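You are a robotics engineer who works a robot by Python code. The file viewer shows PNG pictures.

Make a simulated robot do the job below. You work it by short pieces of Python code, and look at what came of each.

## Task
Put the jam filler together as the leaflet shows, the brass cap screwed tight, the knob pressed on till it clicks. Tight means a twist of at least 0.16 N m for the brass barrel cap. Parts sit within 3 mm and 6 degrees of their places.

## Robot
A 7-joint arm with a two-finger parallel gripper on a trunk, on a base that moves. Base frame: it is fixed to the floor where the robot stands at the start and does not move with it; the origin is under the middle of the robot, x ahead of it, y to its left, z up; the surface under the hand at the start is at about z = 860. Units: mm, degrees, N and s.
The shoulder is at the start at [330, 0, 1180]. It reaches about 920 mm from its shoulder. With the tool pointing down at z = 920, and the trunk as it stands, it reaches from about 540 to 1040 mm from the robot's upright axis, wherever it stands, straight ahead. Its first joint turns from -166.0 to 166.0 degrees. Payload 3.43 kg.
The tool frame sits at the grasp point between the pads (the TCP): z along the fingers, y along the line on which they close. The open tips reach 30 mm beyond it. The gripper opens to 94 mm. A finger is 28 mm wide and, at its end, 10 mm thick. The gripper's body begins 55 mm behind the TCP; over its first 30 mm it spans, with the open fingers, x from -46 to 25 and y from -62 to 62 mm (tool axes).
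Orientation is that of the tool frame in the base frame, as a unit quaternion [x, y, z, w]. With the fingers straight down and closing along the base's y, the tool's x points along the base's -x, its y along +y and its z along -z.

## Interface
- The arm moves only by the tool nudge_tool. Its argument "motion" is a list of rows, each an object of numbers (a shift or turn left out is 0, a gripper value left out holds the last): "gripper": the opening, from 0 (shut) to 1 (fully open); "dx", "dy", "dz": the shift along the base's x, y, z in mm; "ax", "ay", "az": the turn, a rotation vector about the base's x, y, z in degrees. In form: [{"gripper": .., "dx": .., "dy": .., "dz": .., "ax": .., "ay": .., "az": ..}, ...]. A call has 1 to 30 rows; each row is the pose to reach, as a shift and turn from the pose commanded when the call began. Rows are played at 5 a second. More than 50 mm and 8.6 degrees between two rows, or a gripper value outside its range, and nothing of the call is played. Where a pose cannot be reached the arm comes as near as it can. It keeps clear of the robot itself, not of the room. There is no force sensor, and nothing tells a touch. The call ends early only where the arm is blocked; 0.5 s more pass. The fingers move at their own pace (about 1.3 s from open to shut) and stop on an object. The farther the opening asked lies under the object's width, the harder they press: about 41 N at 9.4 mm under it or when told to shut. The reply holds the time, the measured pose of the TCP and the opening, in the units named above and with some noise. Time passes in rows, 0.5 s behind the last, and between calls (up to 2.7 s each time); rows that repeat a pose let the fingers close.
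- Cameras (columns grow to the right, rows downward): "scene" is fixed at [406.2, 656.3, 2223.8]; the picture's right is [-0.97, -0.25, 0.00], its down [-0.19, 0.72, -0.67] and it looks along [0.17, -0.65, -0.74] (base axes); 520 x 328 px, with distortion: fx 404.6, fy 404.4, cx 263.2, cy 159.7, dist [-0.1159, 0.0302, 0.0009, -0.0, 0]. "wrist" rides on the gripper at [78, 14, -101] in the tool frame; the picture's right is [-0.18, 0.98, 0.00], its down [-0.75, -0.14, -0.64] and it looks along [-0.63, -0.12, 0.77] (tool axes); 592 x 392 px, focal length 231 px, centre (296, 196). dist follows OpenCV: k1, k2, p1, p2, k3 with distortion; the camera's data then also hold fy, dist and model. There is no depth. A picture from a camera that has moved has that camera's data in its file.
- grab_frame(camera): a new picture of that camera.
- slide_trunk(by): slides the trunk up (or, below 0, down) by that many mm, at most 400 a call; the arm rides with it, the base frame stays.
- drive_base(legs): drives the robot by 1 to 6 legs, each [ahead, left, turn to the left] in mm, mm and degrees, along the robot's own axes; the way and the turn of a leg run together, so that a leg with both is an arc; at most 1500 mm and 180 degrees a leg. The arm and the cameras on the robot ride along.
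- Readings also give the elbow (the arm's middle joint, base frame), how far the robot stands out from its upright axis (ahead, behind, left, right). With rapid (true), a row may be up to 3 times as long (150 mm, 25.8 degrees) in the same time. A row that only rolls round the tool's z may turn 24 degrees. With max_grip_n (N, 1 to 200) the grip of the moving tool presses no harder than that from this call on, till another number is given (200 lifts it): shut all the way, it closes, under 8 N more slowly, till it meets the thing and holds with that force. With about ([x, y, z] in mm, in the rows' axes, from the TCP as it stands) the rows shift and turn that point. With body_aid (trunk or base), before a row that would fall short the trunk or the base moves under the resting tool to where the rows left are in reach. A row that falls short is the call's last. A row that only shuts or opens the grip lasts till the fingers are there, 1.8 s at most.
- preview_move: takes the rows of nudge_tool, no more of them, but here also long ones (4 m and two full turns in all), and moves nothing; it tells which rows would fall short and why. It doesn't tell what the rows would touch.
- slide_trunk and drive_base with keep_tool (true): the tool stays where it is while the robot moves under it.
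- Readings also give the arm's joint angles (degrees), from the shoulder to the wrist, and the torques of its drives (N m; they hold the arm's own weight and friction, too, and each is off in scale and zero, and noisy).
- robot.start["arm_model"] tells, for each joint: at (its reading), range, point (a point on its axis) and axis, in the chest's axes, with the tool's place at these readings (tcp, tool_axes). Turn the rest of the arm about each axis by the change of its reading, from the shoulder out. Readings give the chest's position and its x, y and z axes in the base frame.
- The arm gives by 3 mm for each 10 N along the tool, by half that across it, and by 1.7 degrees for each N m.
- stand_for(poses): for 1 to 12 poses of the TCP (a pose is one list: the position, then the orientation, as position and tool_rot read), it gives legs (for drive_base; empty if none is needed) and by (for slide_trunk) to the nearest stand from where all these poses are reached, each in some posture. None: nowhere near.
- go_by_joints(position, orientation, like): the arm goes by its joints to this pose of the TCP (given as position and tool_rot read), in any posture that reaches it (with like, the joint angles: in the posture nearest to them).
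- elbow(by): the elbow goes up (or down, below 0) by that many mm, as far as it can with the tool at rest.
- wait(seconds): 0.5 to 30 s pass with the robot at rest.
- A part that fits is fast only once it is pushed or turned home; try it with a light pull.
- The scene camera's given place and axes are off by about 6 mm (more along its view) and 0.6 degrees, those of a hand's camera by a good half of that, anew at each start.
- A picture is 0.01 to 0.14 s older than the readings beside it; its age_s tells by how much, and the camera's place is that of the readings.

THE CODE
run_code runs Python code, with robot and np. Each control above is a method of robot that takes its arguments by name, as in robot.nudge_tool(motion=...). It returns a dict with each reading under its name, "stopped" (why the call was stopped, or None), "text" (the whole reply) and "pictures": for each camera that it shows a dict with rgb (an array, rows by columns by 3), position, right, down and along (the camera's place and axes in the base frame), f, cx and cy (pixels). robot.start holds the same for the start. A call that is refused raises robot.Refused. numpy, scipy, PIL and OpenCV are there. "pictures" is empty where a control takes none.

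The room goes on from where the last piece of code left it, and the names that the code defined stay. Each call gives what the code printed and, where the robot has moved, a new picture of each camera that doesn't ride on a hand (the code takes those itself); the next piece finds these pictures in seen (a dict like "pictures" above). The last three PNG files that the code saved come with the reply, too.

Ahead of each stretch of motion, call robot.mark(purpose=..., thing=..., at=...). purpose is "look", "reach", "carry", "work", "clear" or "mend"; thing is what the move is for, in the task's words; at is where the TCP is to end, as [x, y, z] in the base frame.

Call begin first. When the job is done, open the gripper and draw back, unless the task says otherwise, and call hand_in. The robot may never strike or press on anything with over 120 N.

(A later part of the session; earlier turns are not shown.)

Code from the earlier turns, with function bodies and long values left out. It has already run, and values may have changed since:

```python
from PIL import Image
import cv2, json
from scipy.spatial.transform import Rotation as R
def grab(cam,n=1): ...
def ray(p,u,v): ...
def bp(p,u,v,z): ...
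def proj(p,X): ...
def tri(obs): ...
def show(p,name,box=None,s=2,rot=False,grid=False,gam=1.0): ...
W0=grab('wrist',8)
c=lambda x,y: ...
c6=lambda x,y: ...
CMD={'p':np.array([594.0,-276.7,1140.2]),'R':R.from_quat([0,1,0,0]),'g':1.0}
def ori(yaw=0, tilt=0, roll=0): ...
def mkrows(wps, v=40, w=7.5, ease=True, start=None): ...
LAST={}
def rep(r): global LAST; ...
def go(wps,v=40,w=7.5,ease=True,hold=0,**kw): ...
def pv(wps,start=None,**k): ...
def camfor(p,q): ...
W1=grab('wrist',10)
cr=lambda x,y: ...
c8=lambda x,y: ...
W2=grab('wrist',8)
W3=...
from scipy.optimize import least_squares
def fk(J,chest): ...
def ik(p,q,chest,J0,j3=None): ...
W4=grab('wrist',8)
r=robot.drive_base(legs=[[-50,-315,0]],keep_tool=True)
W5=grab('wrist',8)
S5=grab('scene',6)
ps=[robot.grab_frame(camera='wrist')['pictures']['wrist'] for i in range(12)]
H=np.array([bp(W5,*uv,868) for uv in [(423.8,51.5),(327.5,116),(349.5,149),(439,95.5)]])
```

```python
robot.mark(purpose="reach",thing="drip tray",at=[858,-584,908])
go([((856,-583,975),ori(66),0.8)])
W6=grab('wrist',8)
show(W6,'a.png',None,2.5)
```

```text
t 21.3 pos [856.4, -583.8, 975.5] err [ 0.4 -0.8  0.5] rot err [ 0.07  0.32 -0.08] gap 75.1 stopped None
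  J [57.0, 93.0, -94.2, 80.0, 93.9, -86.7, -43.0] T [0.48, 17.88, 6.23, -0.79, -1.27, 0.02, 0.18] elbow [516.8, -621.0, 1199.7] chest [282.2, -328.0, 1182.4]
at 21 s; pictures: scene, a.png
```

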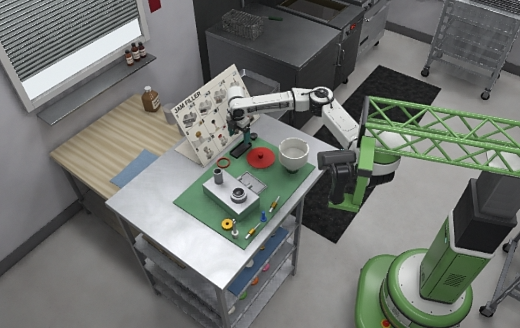

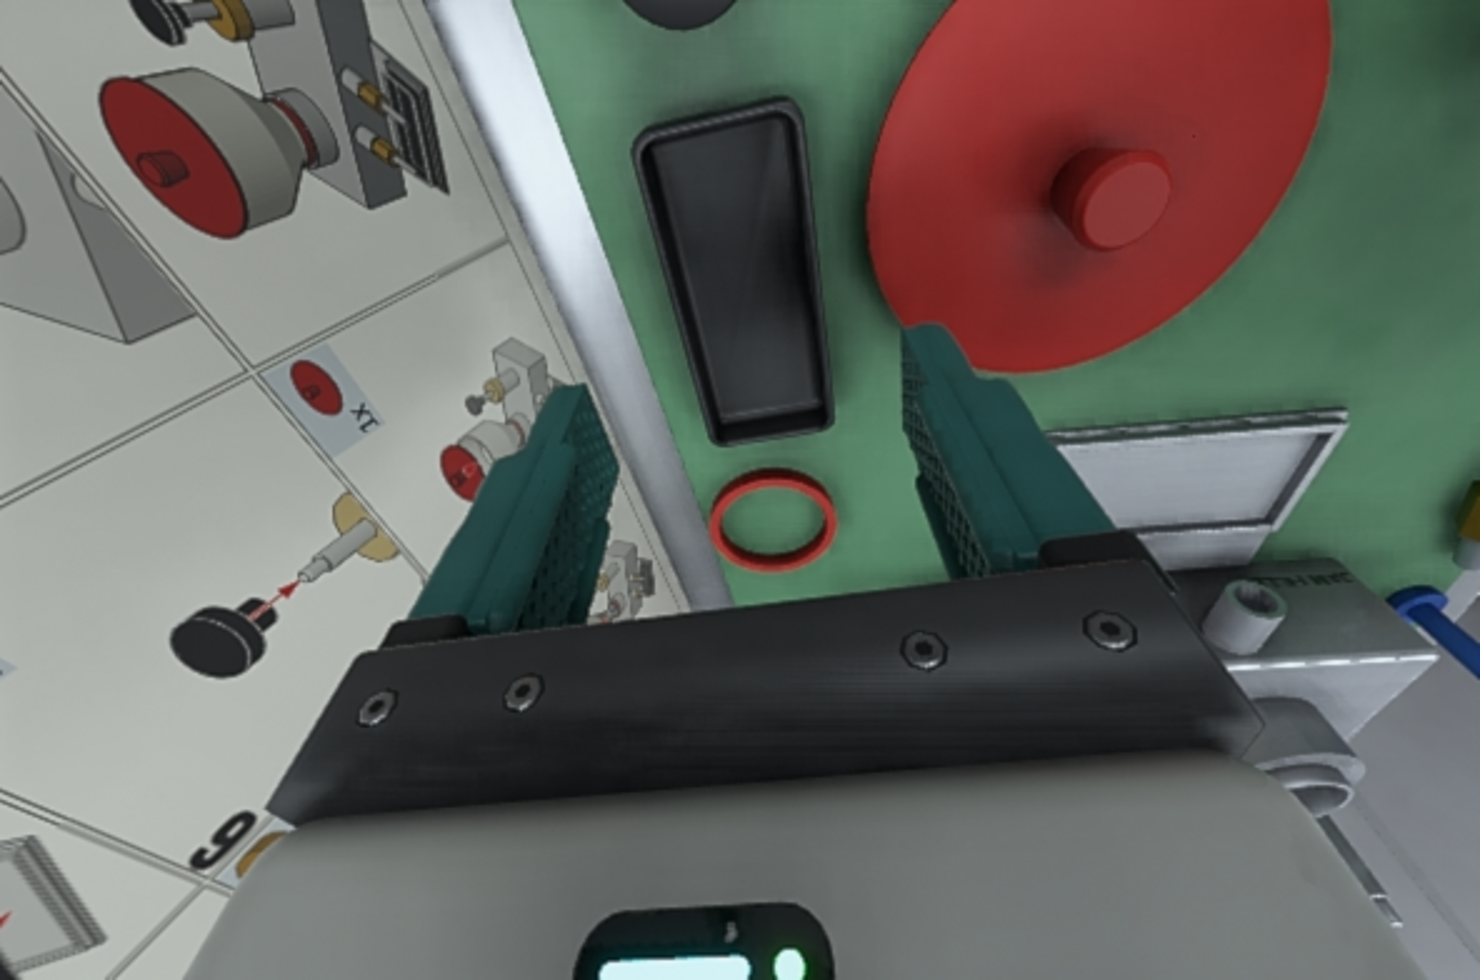

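```python
from scipy import ndimage as ndi
gm=np.ones((392,592),np.uint8)
cv2.fillPoly(gm,[np.array([(60,392),(100,315),(115,270),(135,245),(175,180),(205,148),(240,148),(254,188),(240,245),(375,228),(355,170),(356,122),(398,120),(430,148),(470,200),(510,225),(515,290),(560,392)],np.int32)],0)
def Rcam(p): 
    M=np.c_[p['right'],p['down'],p['along']];u,_,vt=np.linalg.svd(M);return u@vt
CAL=np.zeros(6)
def cal(p,c=None,d=None):
    c=CAL if c is None else c
    if 'dist' in p: return p
    M=Rcam(p.get('raw',p));q=dict(p);q['raw']=p.get('raw',p)
    pos=q['raw']['position']+M@c[:3];M=M@R.from_rotvec(np.radians(c[3:6])).as_matrix()
    if d is not None: pos=pos+d[:3];M=R.from_rotvec(np.radians(d[3:6])).as_matrix()@M
    q.update(position=pos,right=M[:,0],down=M[:,1],along=M[:,2]);return q
def plane(pl):
    a,l,s=pl;nh=np.array([np.cos(np.radians(a)),np.sin(np.radians(a)),0]);U=np.array([nh[1],-nh[0],0]);V=nh*np.sin(np.radians(l))+np.array([0,0,np.cos(np.radians(l))])
    O=np.array([982,-440,870.])+s*nh;return O,U,V
def rect(p,O,U,V,w,h,res=0.6,mask=True):
    a,b=np.meshgrid(np.arange(0,w,res),np.arange(0,h,res));X=O+a.reshape(-1,1)*U+b.reshape(-1,1)*V
    uv=proj(p,X).reshape(*a.shape,2).astype(np.float32);fr=(((X-p['position'])@p['along'])>20).reshape(a.shape)
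    im=cv2.remap(p['rgb'].astype(np.float32),uv[...,0],uv[...,1],cv2.INTER_CUBIC)
    m=cv2.remap(gm,uv[...,0],uv[...,1],cv2.INTER_NEAREST)*fr
    return im,m
views=[W0,W1,W3,W4,W5,W6]
pl=np.array([-21.8,26,0.])
def matches(pl,cams,srch=25):
    O,U,V=plane(pl);res=0.6
    rs=[rect(c,O,U,V,420,310,res) for c in cams];gs=[cv2.GaussianBlur(r[0].mean(2),(0,0),1.2) for r in rs];out=[]
    h=22
    for i in range(len(cams)):
      for j in range(i+1,len(cams)):
        if (i,j)==(3,4): continue
        for y in range(h+srch,gs[0].shape[0]-h-srch,28):
          for x in range(h+srch,gs[0].shape[1]-h-srch,28):
            if not rs[i][1][y-h:y+h+1,x-h:x+h+1].all() or not rs[j][1][y-h-4:y+h+5,x-h-4:x+h+5].all(): continue
            t=gs[i][y-h:y+h+1,x-h:x+h+1];gy,gx=np.gradient(t)
            ev=np.linalg.eigvalsh([[np.mean(gx*gx),np.mean(gx*gy)],[np.mean(gx*gy),np.mean(gy*gy)]])
            if ev[0]<4: continue
            cc=cv2.matchTemplate(gs[j][y-h-srch:y+h+1+srch,x-h-srch:x+h+1+srch],t,cv2.TM_CCOEFF_NORMED)
            _,mx,_,(u,v)=cv2.minMaxLoc(cc)
            if mx<0.85 or min(u,v)==0 or max(u,v)==2*srch: continue
            du=0.5*(cc[v,u-1]-cc[v,u+1])/(cc[v,u-1]-2*cc[v,u]+cc[v,u+1]);dv=0.5*(cc[v-1,u]-cc[v+1,u])/(cc[v-1,u]-2*cc[v,u]+cc[v+1,u])
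            a=proj(cams[i],O+x*res*U+y*res*V)[0];b=proj(cams[j],O+(x+u+du-srch)*res*U+(y+v+dv-srch)*res*V)[0]
            out.append((i,j,*a,*b))
    return np.array(out),rs
def rays(p,uv):
    return p['along']+np.outer((uv[:,0]-p['cx'])/p['f'],p['right'])+np.outer((uv[:,1]-p['cy'])/p['f'],p['down'])
def leafres(M,cams,pl):
    O,U,V=plane(pl);N=np.cross(U,V);out=[]
    for i,j in sorted(set(map(tuple,M[:,:2].astype(int)))):
        m=M[(M[:,0]==i)&(M[:,1]==j)];d=rays(cams[i],m[:,2:4]);X=cams[i]['position']+d*(((O-cams[i]['position'])@N)/(d@N))[:,None]
        d=rays(cams[j],m[:,4:6]);Y=cams[j]['position']+d*(((O-cams[j]['position'])@N)/(d@N))[:,None]
        out.append(np.c_[(X-Y)@U,(X-Y)@V].ravel())
    return np.concatenate(out)
x=np.r_[np.zeros(6),pl,np.zeros(6*len(views))]
def cams_(x): return [cal(v,x[:6],x[9+6*k:15+6*k]) for k,v in enumerate(views)]
for it in range(3):
    M,rs=matches(x[6:9],cams_(x),25 if it==0 else 8)
    f=lambda x:np.r_[leafres(M,cams_(x),x[6:9])/0.5,x[:3]/3,x[3:6]/0.4,(x[9:].reshape(-1,6)/[.25,.25,.25,.06,.06,.06]).ravel()]
    s=least_squares(f,x,loss='soft_l1');x=s.x
    print(len(M),x[:9].round(2),np.median(np.abs(leafres(M,cams_(x),x[6:9]))),np.sqrt(np.diag(np.linalg.inv(s.jac.T@s.jac)))[:9].round(2))
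print(x[9:].reshape(-1,6).round(2))
from collections import Counter;print(Counter(map(tuple,M[:,:2].astype(int).tolist())))
LM=M;LX=x.copy()
im=sum(r[0]*r[1][...,None] for r in rs)/np.maximum(sum(r[1] for r in rs),1)[...,None]
Image.fromarray(np.clip(im[::-1],0,255).astype(np.uint8)).resize((1400,1034),Image.BICUBIC).save('a.png')
```

```text
185 [ -1.17   0.42   1.89   0.32  -0.2   -0.08 -21.99  30.1    7.9 ] 0.07314780631470269 [0.8  1.06 0.71 0.12 0.1  0.11 0.45 0.39 3.13]
211 [ -1.03   0.5    1.71   0.31  -0.19  -0.07 -21.66  30.13   6.03] 0.04474952335963975 [0.82 1.03 0.75 0.11 0.1  0.1  0.48 0.38 3.51]
211 [ -0.98   0.55   1.73   0.32  -0.2   -0.07 -21.6   30.21   5.56] 0.04645795490572327 [0.81 1.03 0.77 0.11 0.1  0.1  0.47 0.37 3.46]
[[ 0.04  0.04 -0.06  0.09  0.    0.03]
 [ 0.17 -0.02  0.1  -0.01 -0.11 -0.01]
 [-0.02 -0.07 -0.22 -0.01  0.06  0.01]
 [-0.06 -0.05  0.26 -0.04 -0.03 -0.02]
 [-0.27 -0.16  0.13 -0.09  0.02 -0.1 ]
 [ 0.09  0.56 -0.22  0.03  0.01  0.04]]
Counter({(1, 4): 42, (1, 3): 41, (0, 1): 21, (1, 2): 20, (0, 2): 18, (1, 5): 17, (3, 5): 15, (4, 5): 15, (2, 3): 11, (2, 4): 11})
at 21 s; pictures: a.png
```

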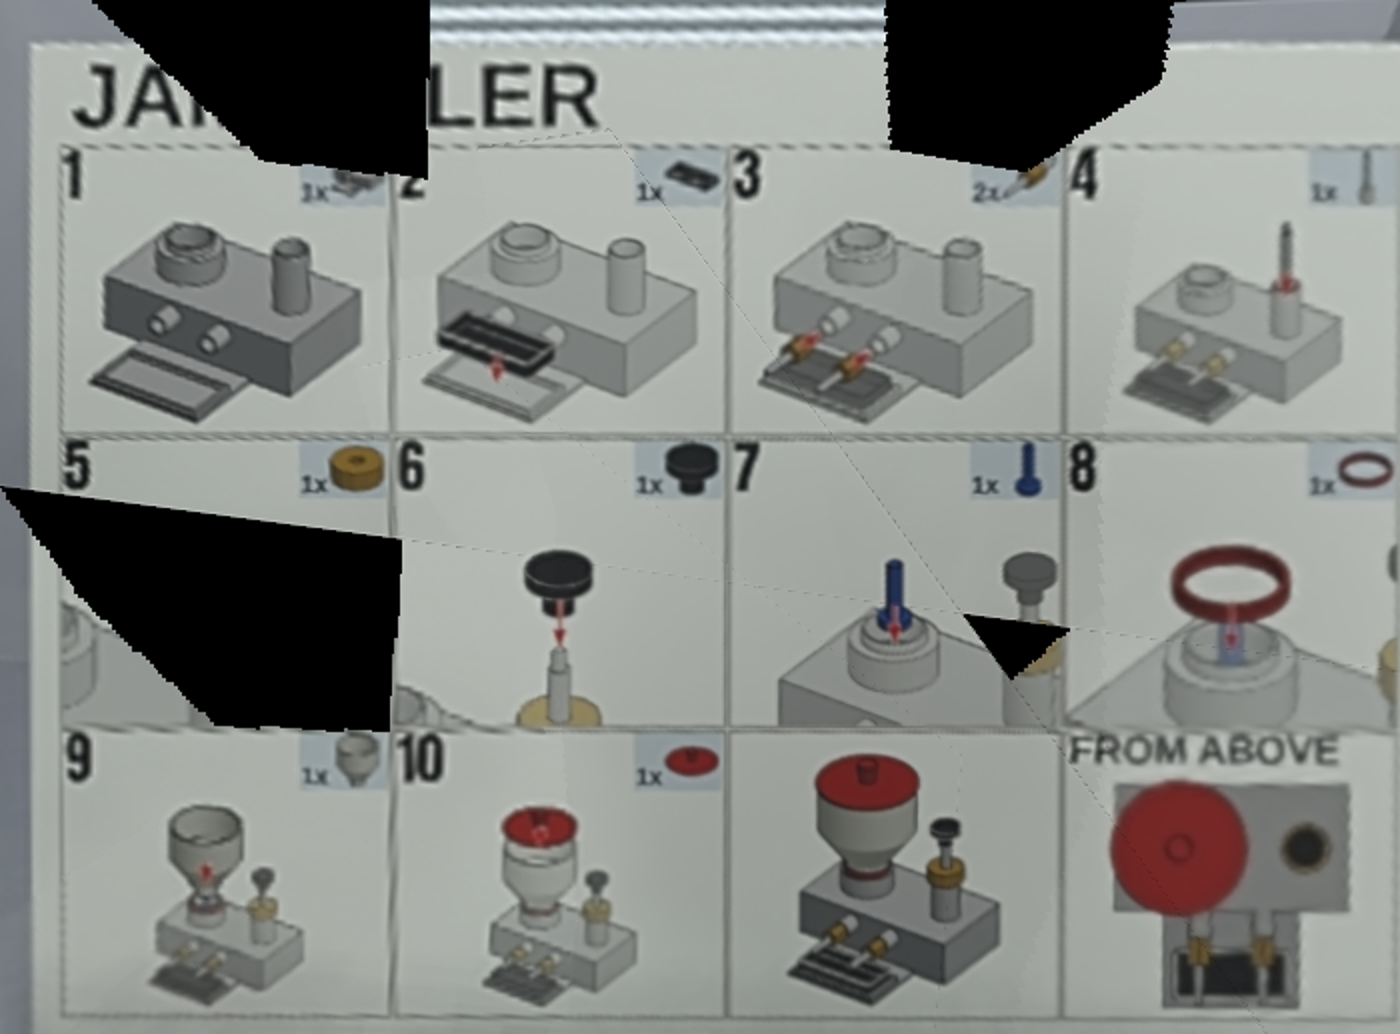

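```python
show(W6,'a.png',(190,110,430,260),6,grid=10,gam=0.7)
show(W6,'b.png',(235,25,355,190),8,grid=10,gam=0.55)
show(W6,'c.png',(130,230,470,300),4.5,grid=10,gam=0.7)
```

```text
at 21 s; pictures: a.png, b.png, c.png
```

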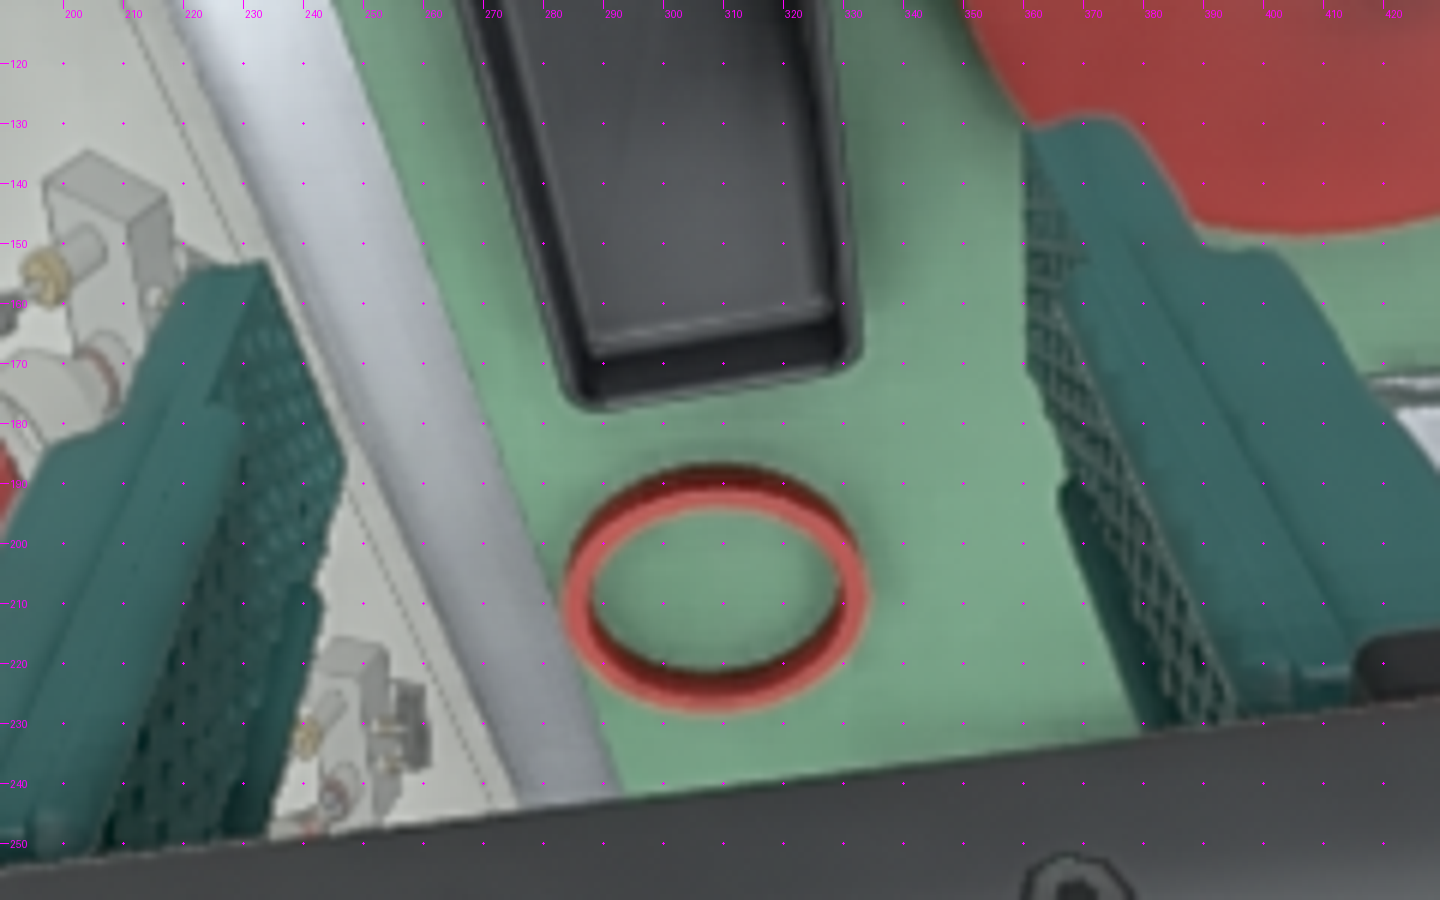

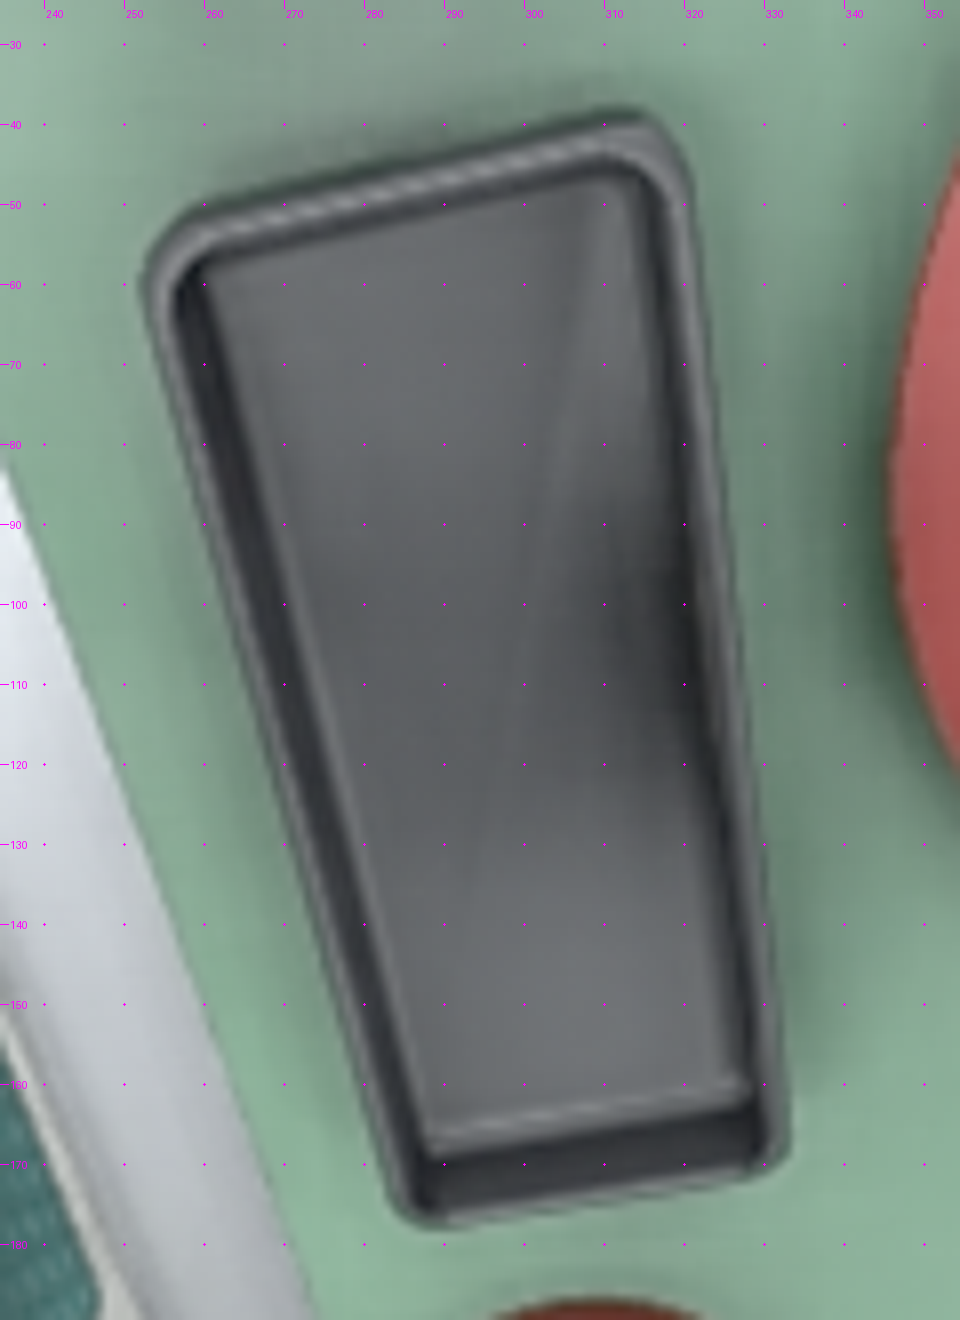

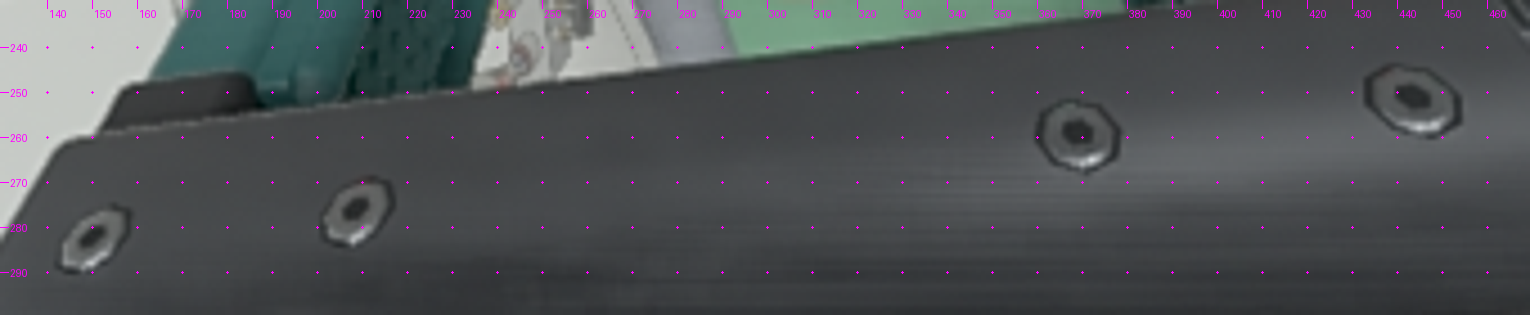

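```python
CAL=LX[:6].copy()
qt=R.from_quat(LAST['tool_rot']);pt=np.array(LAST['position'])
print(qt.inv().apply(W6['position']-pt),qt.inv().apply(W6['right']),qt.inv().apply(W6['down']),qt.inv().apply(W6['along']))
TC0=dict(position=np.array([78.4,13.6,-101.2]),f=230.6,cx=296,cy=196)
# nominal mount, from several readings
Ms=[];Ps=[]
for W,pos,quat in [(W0,[594.0,-276.6,1139.9],[-0.001,1,0,0]),(W2,[852.1,-598.7,1076.5],[0.115,0.961,-0.031,0.251]),(W5,[780.0,-500.8,1050.2],[-0.3,0.954,0.001,0.0]),(W6,pt,LAST['tool_rot'])]:
    q=R.from_quat(quat);Ms.append(q.inv()*R.from_matrix(Rcam(W)));Ps.append(q.inv().apply(W['position']-np.array(pos)))
print(np.round(Ps,2));Mm=R.concatenate(Ms).mean();print([np.degrees((m*Mm.inv()).as_rotvec()).round(2) for m in Ms])
Mm=Mm.as_matrix();TC0.update(position=np.mean(Ps,0),right=Mm[:,0],down=Mm[:,1],along=Mm[:,2])
def bpy(c,u,v,y):
    d=ray(c,u,v);return c['position']+d*(y-c['position'][1])/d[1]
for c in (TC0,cal(TC0)):
    print('--')
    for g,pts in [(75.1,[(233.7,152.8,-1),(247.3,186.5,-1),(359.8,130.3,1),(360.7,171.5,1)]),(94.1,[(221.3,154.5,-1),(235.3,188.5,-1),(375.7,128,1),(374.5,168,1)])]:
        print([bpy(c,u,v,s*g/2).round(1).tolist() for u,v,s in pts],[bp(c,u,v,30).round(1).tolist() for u,v,s in pts])
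    print([bp(c,u,v,-55).round(2).tolist() for u,v in [(150,282.3),(208.6,276.2),(368.6,259),(443.3,251)]])
```

```text
[  79.44957469   14.84054847 -102.52576848] [-1.82475208e-01  9.83254872e-01 -4.75257060e-04] [-0.75376407 -0.1401851  -0.64207544] [-0.63139743 -0.11677133  0.76662105]
[[  78.78   12.56 -101.5 ]
 [  77.99   14.64 -102.02]
 [  77.54   14.11 -100.42]
 [  79.45   14.84 -102.53]]
[array([-0.05, -0.03,  0.08]), array([ 0.08, -0.03,  0.08]), array([ 0.01,  0.07, -0.03]), array([-0.04, -0.  , -0.12])]
--
[[15.0, -37.6, 26.3], [-11.9, -37.6, 26.1], [21.6, 37.6, 13.7], [-3.9, 37.6, 12.4]] [[13.1, -39.0, 30.0], [-14.7, -39.1, 30.0], [13.6, 40.9, 30.0], [-16.6, 41.2, 30.0]]
[[13.8, -47.0, 29.3], [-13.0, -47.0, 27.4], [19.0, 47.0, 18.5], [-6.9, 47.0, 18.0]] [[13.4, -47.4, 30.0], [-14.8, -48.3, 30.0], [13.4, 50.2, 30.0], [-15.4, 50.4, 30.0]]
[[7.9, -56.29, -55.0], [7.8, -32.33, -55.0], [7.87, 26.03, -55.0], [7.88, 50.16, -55.0]]
--
[[16.5, -37.5, 23.5], [-9.5, -37.6, 23.4], [17.2, 37.6, 23.0], [-10.2, 37.6, 21.9]] [[13.3, -40.2, 30.0], [-14.1, -40.2, 30.0], [13.8, 38.9, 30.0], [-16.0, 39.2, 30.0]]
[[15.0, -47.0, 27.1], [-11.0, -47.0, 25.3], [15.5, 47.0, 25.8], [-11.7, 47.0, 25.6]] [[13.6, -48.4, 30.0], [-14.3, -49.3, 30.0], [13.5, 48.2, 30.0], [-14.8, 48.2, 30.0]]
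[[8.81, -55.86, -55.0], [8.76, -32.49, -55.0], [8.96, 24.23, -55.0], [9.02, 47.58, -55.0]]
at 21 s; pictures: none, as the robot has not moved
```

```python
print(W5['position'],ps[0]['position'],W4['position'],W6['position'],robot.grab_frame(camera='wrist')['pictures']['wrist']['position'])
for sp,sr in [(1.0,0.06),(1.0,0.2),(0.1,0.2)]:
    f=lambda x:np.r_[leafres(LM,cams_(x),x[6:9])/0.2,x[:3]/3,x[3:6]/0.4,(x[9:].reshape(-1,6)/[sp,sp,sp,sr,sr,sr]).ravel()]
    s=least_squares(f,LX,loss='soft_l1');print(sp,sr,s.cost,s.x[:9].round(2));print(s.x[9:].reshape(-1,6).round(2))
from PIL import ImageDraw
def circ(c,r,n=72,ax=(0,0,1),a0=0,a1=360):
    ax=np.array(ax,float);ax/=np.linalg.norm(ax)
    e1=np.array([1.,0,0]) if abs(ax[2])>0.9 else np.cross([0,0,1],ax);e1=e1-ax*(e1@ax);e1/=np.linalg.norm(e1);e2=np.cross(ax,e1)
    t=np.radians(np.linspace(a0,a1,n));return np.array(c,float)+r*(np.outer(np.cos(t),e1)+np.outer(np.sin(t),e2))
def rectpts(c,ang,L,Wd,n=12):
    e1=np.array([np.cos(np.radians(ang)),np.sin(np.radians(ang)),0]);e2=np.array([-e1[1],e1[0],0]);c=np.array(c,float)
    k=[c+a*L/2*e1+b*Wd/2*e2 for a,b in [(1,1),(-1,1),(-1,-1),(1,-1),(1,1)]]
    return np.concatenate([np.linspace(k[i],k[i+1],n) for i in range(4)])
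def ov(p,curves,name,box=None,s=None,gam=0.7,pad=14,grid=10,ret=False):
    uvs=[proj(p,c) for c in curves]
    if box is None:
        a=np.concatenate(uvs);box=(int(a[:,0].min()-pad),int(a[:,1].min()-pad),int(a[:,0].max()+pad),int(a[:,1].max()+pad))
    if s is None: s=max(1,min(12,int(1000/max(box[2]-box[0],box[3]-box[1]))))
    show(p,name,box,s,grid=grid,gam=gam);im=Image.open(name);d=ImageDraw.Draw(im)
    cols=[(255,255,0),(0,255,255),(255,128,0),(0,255,0),(255,255,255),(255,0,0)]
    for k,uv in enumerate(uvs):
        for u,v in uv:
            x,y=(u+.5-box[0])*s,(v+.5-box[1])*s;d.ellipse([x-1,y-1,x+1,y+1],fill=cols[k%6])
    im.save(name);return im
def multi(items,name,H=700,**k):
    ims=[ov(p,c,'_t.png',**k).copy() for p,c in items];ims=[i.resize((int(i.width*H/i.height),H),Image.LANCZOS) for i in ims]
    o=Image.new('RGB',(sum(i.width for i in ims),H));x=0
    for i in ims:o.paste(i,(x,0));x+=i.width
    o.save(name);import os;os.remove('_t.png')
def c2fit(obs,x0):
    # obs: (cam,u,v,fn) ; fn(x)-> polyline in 3D ; distance of the pixel to the projected curve
    def f(x):
        out=[]
        for p,pts,fn in obs:
            uv=proj(p,fn(x));a=uv[:-1];d=uv[1:]-a
            for q in np.atleast_2d(pts):
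                t=np.clip(((q-a)*d).sum(1)/np.maximum((d*d).sum(1),1e-9),0,1);e=q-a-t[:,None]*d;k=np.argmin((e*e).sum(1))
                out.append((d[k,0]*e[k,1]-d[k,1]*e[k,0])/max(np.linalg.norm(d[k]),1e-9))
        return np.array(out)
    s=least_squares(f,np.array(x0,float),loss='soft_l1',f_scale=0.5,x_scale=1.0)
    return s.x,s.fun
c0,c5,c6=cal(W0),cal(W5),cal(W6)
print(tri([(c5,427.5,39.5),(c0,234.3,144),(c6,1347/2.5-.5,408/2.5-.5)]))
print(tri([(c5,533.5,108),(c0,293,153.2),(c6,1438/2.5-.5,656/2.5-.5)]))
print(tri([(c5,270,180.3),(c0,234.3,235.6),(c6,308.7,209)]))
fn=lambda x:rectpts(x[:3],x[3],x[4],x[5],2)
xt,res=c2fit([(c6,[(254.3,70),(265,112),(280.5,167),(321.5,56),(327,110),(332.7,158),(270,49),(300,42.5),(295,177.3),(323,172.7)],fn),
              (c5,[(160,95),(170,81),(165,114.3),(190,134.5),(210,150.5),(237,163),(249,152)],fn)],[858,-584,884,66,110,48])
print(xt.round(1),res.round(1))
multi([(c5,[rectpts(xt[:3],*xt[3:])]),(c6,[rectpts(xt[:3],*xt[3:])])],'a.png',gam=0.55)
```

```text
[ 708.4 -533.8 1150.6] [ 708.4 -533.8 1150.6] [ 707.6 -533.4 1149.9] [ 811.  -650.4 1078.2] [ 811.  -650.4 1078.2]
1.0 0.06 31.662626570797396 [ -0.61   1.73   0.84   0.39  -0.08   0.04 -21.39  30.24   2.61]
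[[ 0.4   0.2  -0.19 -0.    0.01 -0.  ]
 [ 0.14 -0.11  0.16  0.01 -0.02 -0.01]
 [ 0.01 -0.37 -0.57 -0.   -0.    0.  ]
 [-0.15 -0.08  0.68  0.01 -0.01  0.01]
 [-0.66 -0.56  0.51 -0.02  0.02 -0.01]
 [ 0.18  1.49 -0.57 -0.   -0.01  0.01]]
1.0 0.2 31.022811630704105 [-4.600e-01  1.840e+00  6.500e-01  3.300e-01 -6.000e-02 -1.000e-02
 -2.123e+01  3.012e+01  1.650e+00]
[[ 0.43  0.25 -0.15  0.01  0.04 -0.04]
 [ 0.11 -0.12  0.12  0.03 -0.04 -0.  ]
 [-0.   -0.36 -0.53  0.02 -0.03  0.05]
 [-0.16 -0.2   0.62 -0.02  0.    0.01]
 [-0.5  -0.44  0.46 -0.06  0.04 -0.05]
 [ 0.1   1.37 -0.49 -0.03 -0.06  0.1 ]]
0.1 0.2 37.30095900250983 [ -0.42   1.15   1.08   0.21  -0.18  -0.16 -21.13  29.88   1.94]
[[ 0.01 -0.   -0.01  0.13  0.04 -0.05]
 [ 0.02  0.01 -0.    0.   -0.18  0.01]
 [-0.   -0.05 -0.04 -0.03  0.    0.11]
 [-0.01  0.01  0.03 -0.14 -0.02 -0.06]
 [-0.03  0.01  0.03 -0.2   0.06 -0.17]
 [ 0.01  0.03 -0.01  0.   -0.07  0.39]]
(array([ 679.67259854, -406.0702719 ,  874.46004769]), [array([-0. , -1.6]), array([0.2, 0.1]), array([-0.7,  1. ])])
(array([ 686.01107844, -302.39060388,  930.76132363]), [array([ 0.3, -0.9]), array([0.3, 0.4]), array([-0.1, -0. ])])
(array([ 904.65234109, -489.04736535,  877.72939232]), [array([-0.4,  0.3]), array([ 0. , -0.2]), array([0.3, 0.1])])
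[ 854.6 -584.9  883.7   66.2  112.    51.1] [-0.7  0.2 -0.1 -0.1 -0.2  0.4  0.5  0.1  0.1 -0.1 -0.5 -0.6  0.   0.4
  0.5  0.  -0.1]
at 21 s; pictures: a.png
```

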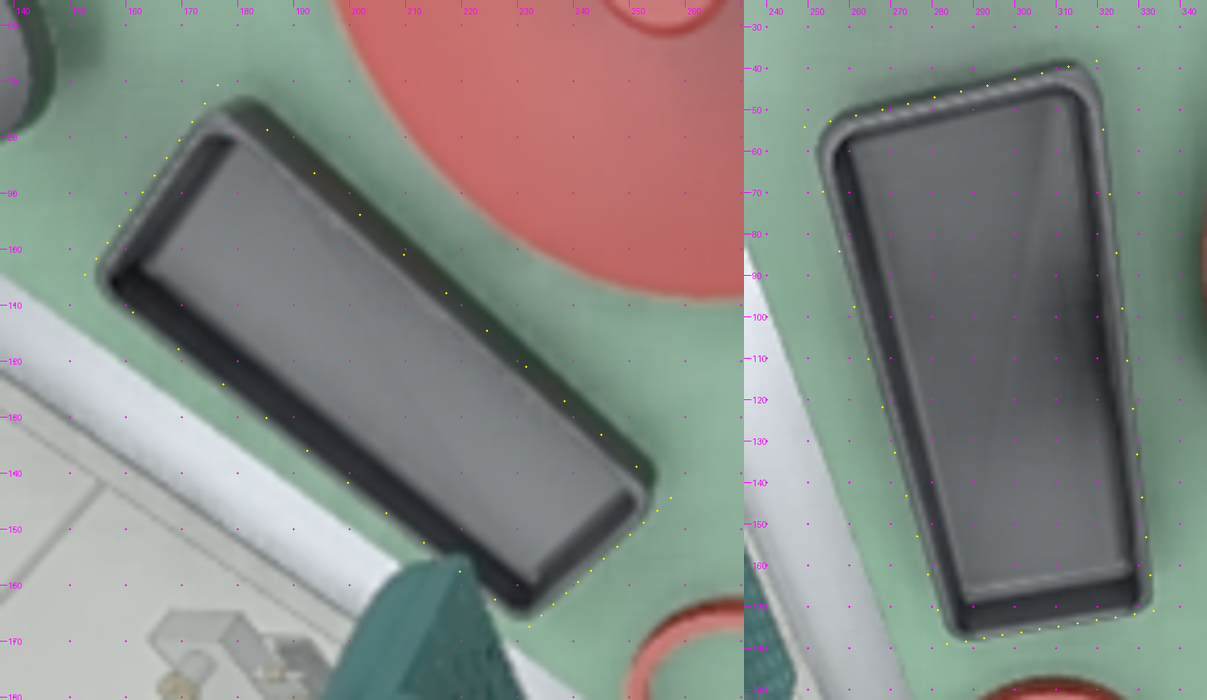

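```python
CAL=np.array([-0.8,1.1,1.3,0.35,-0.14,-0.02])
c0,c1,c5,c6=cal(W0),cal(W1),cal(W5,None,np.array([-.5,-.4,.4,0,0,0])),cal(W6,None,np.array([.1,1.2,-.5,0,0,0]))
print('mat corner',tri([(c5,243/2.5-.5,186/2.5-.5),(c1,*cr(1026,901))]))
fn=lambda x:rectpts(x[:3],x[3],x[4],x[5],2)
xt,res=c2fit([(c6,[(254.3,70),(265,112),(280.5,167),(321.5,56),(327,110),(332.7,158),(270,49),(300,42.5),(295,177.3),(323,172.7)],fn),
              (c5,[(160,95),(170,81),(165,114.3),(190,134.5),(210,150.5),(237,163),(249,152)],fn)],[858,-584,884,66,110,48])
print(xt.round(1),res.round(1))
fl=lambda x:circ(x[:3],x[3],200)
xl,res=c2fit([(c6,[(345.7,85),(360.5,129),(405,148.5),(532.5,15),(372,2)],fl),(c5,[(199,62),(220,92.5),(262,109),(299,97),(324.8,40),(190.8,18)],fl)],[750,-560,880,66])
print('lid',xl.round(1),res.round(1))
multi([(c5,[fl(xl)]),(c6,[fl(xl)])],'a.png')
show(W6,'b.png',(410,150,592,290),8,grid=10)
```

```text
mat corner (array([ 848.36669941, -706.02857768,  878.0119263 ]), [array([-0.7, -0.4]), array([ 0.6, -0.2])])
[ 853.6 -584.5  886.9   66.1  110.5   50.1] [-0.3  0.5  0.1 -0.1 -0.2  0.5  0.1 -0.2  0.1 -0.1  0.2  0.1 -0.3 -0.
  0.1  0.  -0.1]
lid [ 749.2 -557.1  881.    65.2] [-0.6 -0.5 -0.1  0.1  3.6 -0.1  1.6  0.4  0.8 -0.3 -2.4]
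at 21 s; pictures: a.png, b.png
```

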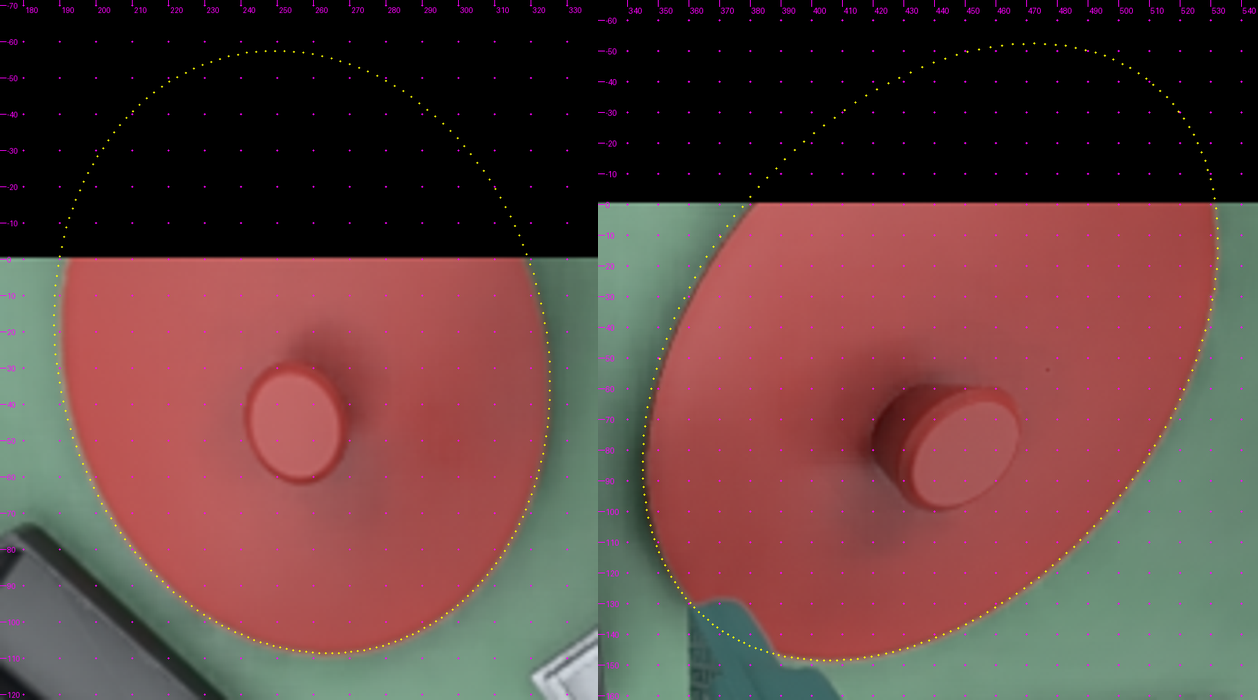

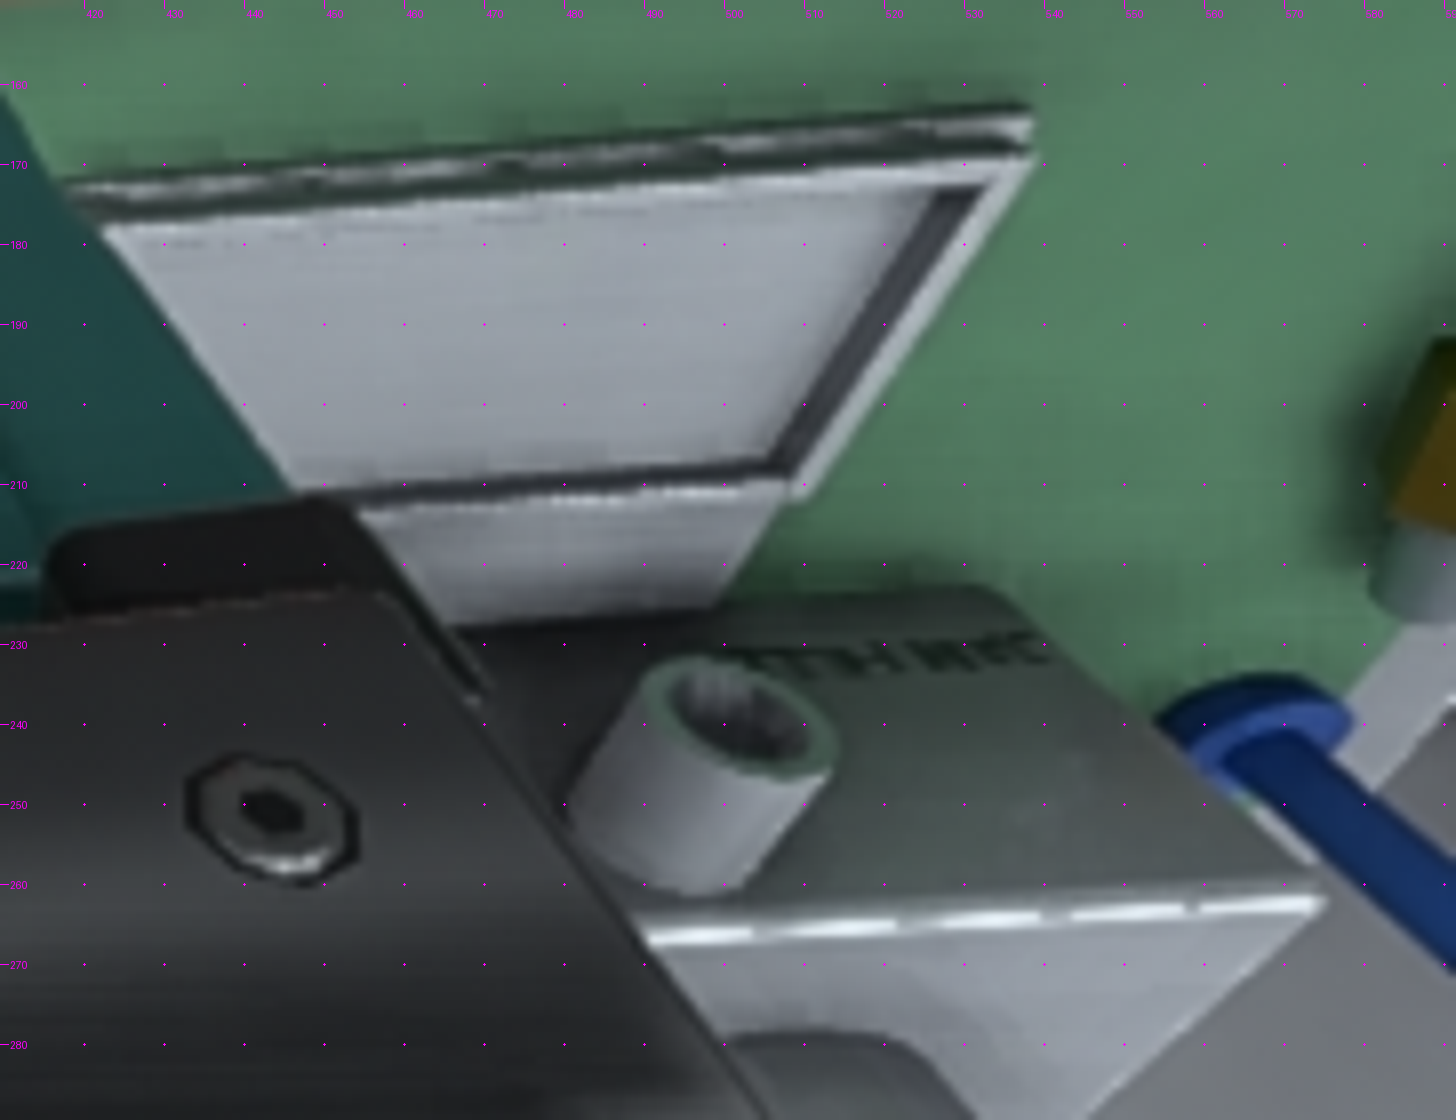

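```python
print('rim in A',tri([(c5,423.8,51.5),(c6,532.8,172.5)]))
print('rim in B',tri([(c5,439,95.5),(c6,508.5,209)]))
print('plate corner',tri([(c5,427.5,39.5),(c0,234.3,144),(c6,538.5,163.7)]))
print('plate corner2',tri([(c5,450,112.5),(c0,284.6,158.7),(c6,499,225.3)]))
print('body foot',tri([(c0,293,137.5),(c6,532.5,222.5),(c5,495.5,90.7)]))
print('body top',tri([(c0,293,153.2),(c6,575.5,262),(c5,533.5,108)]))
print('spout',tri([(c6,501.8,238.8),(c5,431.7,126.3),(c0,265,183.5)]))
xh,res=c2fit([(c5,[(424.5,54),(431,73),(438.3,93),(435,97.7),(400,118.8),(370,136.8),(352,147.7),(347,145.3),(329.5,118.7),(338,110.8),(380,82),(410,61)],fn),
              (c6,[(530,176.5),(511,205.5),(500,209.7),(460,212.8),(525,172.8),(470,175.5),(430,178)],fn)],[748,-403,882,-29,113,54])
print(xh.round(1),res.round(1))
multi([(c,[fn(xh),rectpts(xh[:3],*xh[3:]),rectpts(xh[:3]-[0,0,5],*xh[3:])]) for c in (c5,c6)],'a.png')
```

```text
rim in A (array([ 689.54057099, -404.90049555,  883.47902378]), [array([ 0. , -0.5]), array([-0.3,  0.3])])
rim in B (array([ 714.03068191, -359.142525  ,  882.70563936]), [array([ 0.1, -1. ]), array([-0.5,  0.8])])
plate corner (array([ 679.49243339, -405.18232886,  875.80999778]), [array([ 0.2, -0.6]), array([0.1, 0.2]), array([-0.2,  0.1])])
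plate corner2 (array([ 723.43173358, -326.34713611,  876.3531098 ]), [array([ 1.1, -0.1]), array([-0.3,  0.1]), array([-0.9, -0.2])])
body foot (array([ 685.73206739, -302.29745558,  875.5829082 ]), [array([ 0.3, -0.3]), array([1.1, 1.1]), array([-2. , -0.4])])
body top (array([ 685.61811488, -301.84013743,  931.86792628]), [array([0.2, 0.3]), array([ 0. , -0.1]), array([ 0.2, -0.5])])
spout (array([ 740.98436701, -363.8032401 ,  917.01614746]), [array([-0.4,  0.7]), array([-0.1,  0.5]), array([-0.5, -0.7])])
[ 750.5 -408.3  882.1  -29.   111.2   52.2] [-0.5 -0.4  0.1  0.3  0.2  0.1  0.1  0.1 -0.1 -0.4 -0.6 -0.4  0.7  0.8
 -0.7 -0.5  0.2  1.9  2.5]
at 21 s; pictures: none, as the robot has not moved
```

```python
TC0['position']=np.array([78.3,14.0,-101.35]);MNT=R.from_matrix(Rcam(TC0))
LOG=[]
def snap(n=8):
    p=grab('wrist',n)
    qp=R.from_matrix(Rcam(p))*MNT.inv();pp=p['position']-qp.apply(TC0['position'])
    qr=R.from_quat(LAST['tool_rot']);pr=np.array(LAST['position'])
    p['pp'],p['qp'],p['pr'],p['qr'],p['pc'],p['qc'],p['gap']=pp,qp,pr,qr,CMD['p'].copy(),CMD['R'],LAST['finger_gap']
    q=R.concatenate([qp,qr]).mean();t=(pp+pr)/2
    print('pic-cmd',(pp-CMD['p']).round(2),np.degrees((qp*CMD['R'].inv()).as_rotvec()).round(2),'read-cmd',(pr-CMD['p']).round(2),np.degrees((qr*CMD['R'].inv()).as_rotvec()).round(2))
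    p['t'],p['q']=t,q;M=(q*MNT).as_matrix()
    p.update(position=t+q.apply(TC0['position']),right=M[:,0],down=M[:,1],along=M[:,2])
    LOG.append(p);return p
def intool(p):
    c=cal(TC0);c['rgb']=p['rgb'];return c
def grip(g,n=None,hold=1):
    kw={} if n is None else dict(max_grip_n=n)
    r=robot.nudge_tool(motion=[dict(gripper=g)]*hold,**kw);CMD['g']=g;rep(r);return r
go([((853.6,-584.5,945),ori(66.1),0.66),((853.6,-584.5,910.5),None,0.66)],v=25)
W7=snap();show(W7,'a.png',(150,0,470,270),4,gam=0.7)
```

```text
t 22.8 pos [853.6, -585.0, 911.2] err [ 0.  -0.5  0.7] rot err [ 0.07  0.32 -0.18] gap 62.0 stopped None
  J [56.8, 87.5, -97.8, 79.3, 89.3, -82.1, -43.2] T [0.66, 17.91, 6.29, -0.02, -1.3, -0.01, 0.2] elbow [515.7, -613.8, 1162.6] chest [281.8, -327.2, 1184.4]
pic-cmd [-0.4  -0.23  0.82] [ 0.16  0.4  -0.16] read-cmd [ 0.  -0.5  0.7] [ 0.07  0.32 -0.18]
at 23 s; pictures: scene, a.png
```

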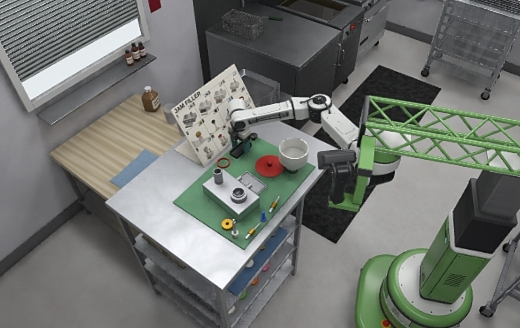

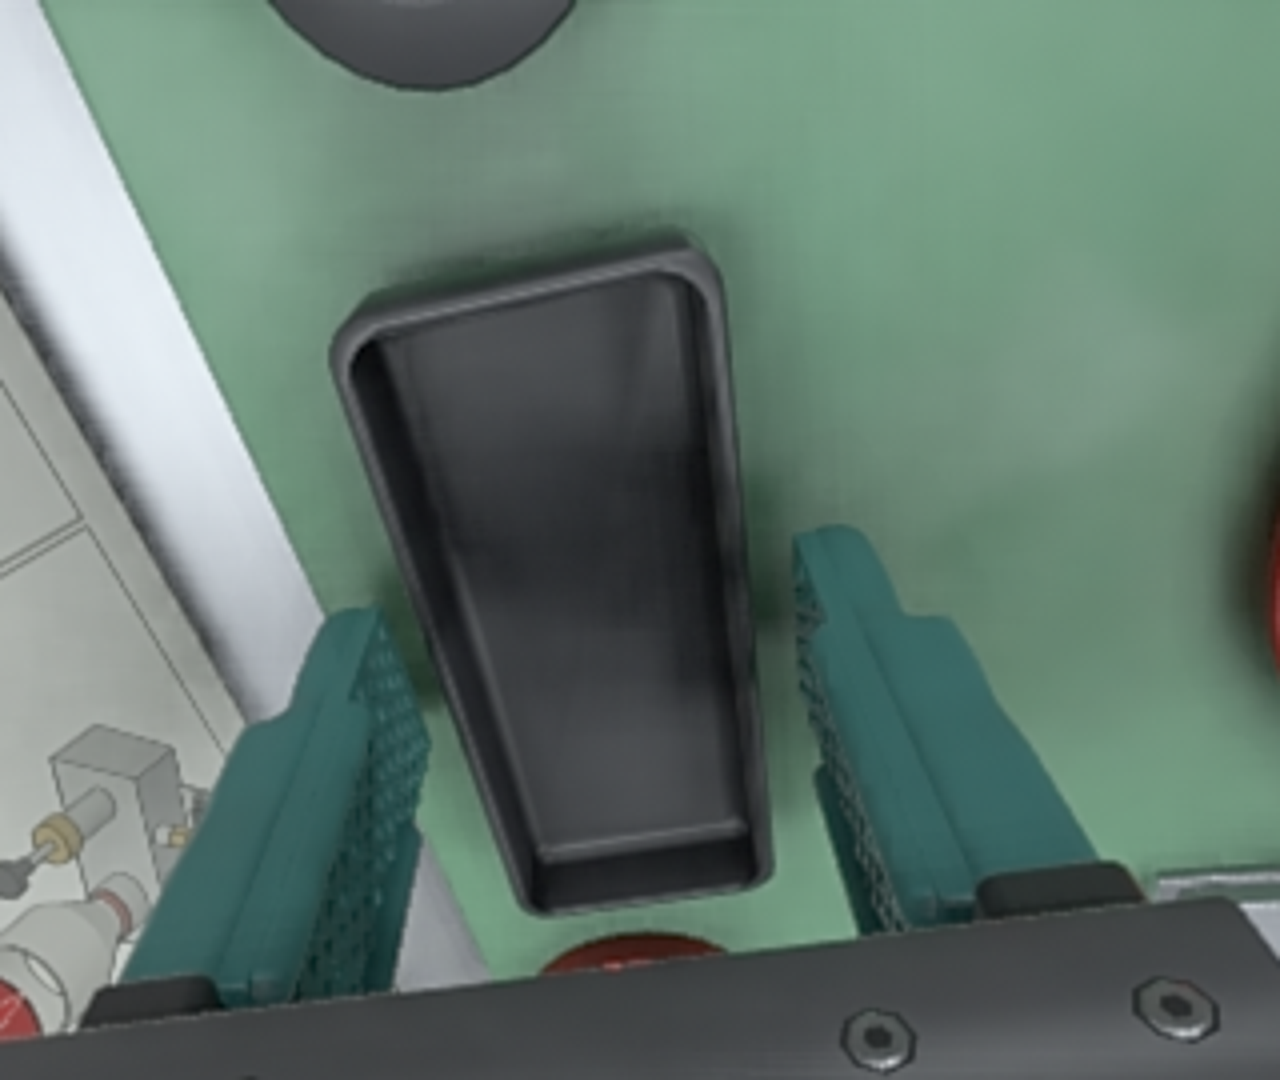

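```python
S7=grab('scene',8)
show(S5,'a.png',(195,120,335,250),6);show(S7,'b.png',(195,120,335,250),6)
a,b=Image.open('a.png'),Image.open('b.png');o=Image.new('RGB',(a.width*2,a.height));o.paste(a,(0,0));o.paste(b,(a.width,0));o.save('a.png')
show(W7,'b.png',None,2.5)
print(bp(S5,260.5,157.5,885),bp(S7,269.5,166.5,885))
```

```text
[ 731.43478673 -530.22954164  885.        ] [ 679.1433773  -488.31453859  885.        ]
at 23 s; pictures: a.png, b.png
```

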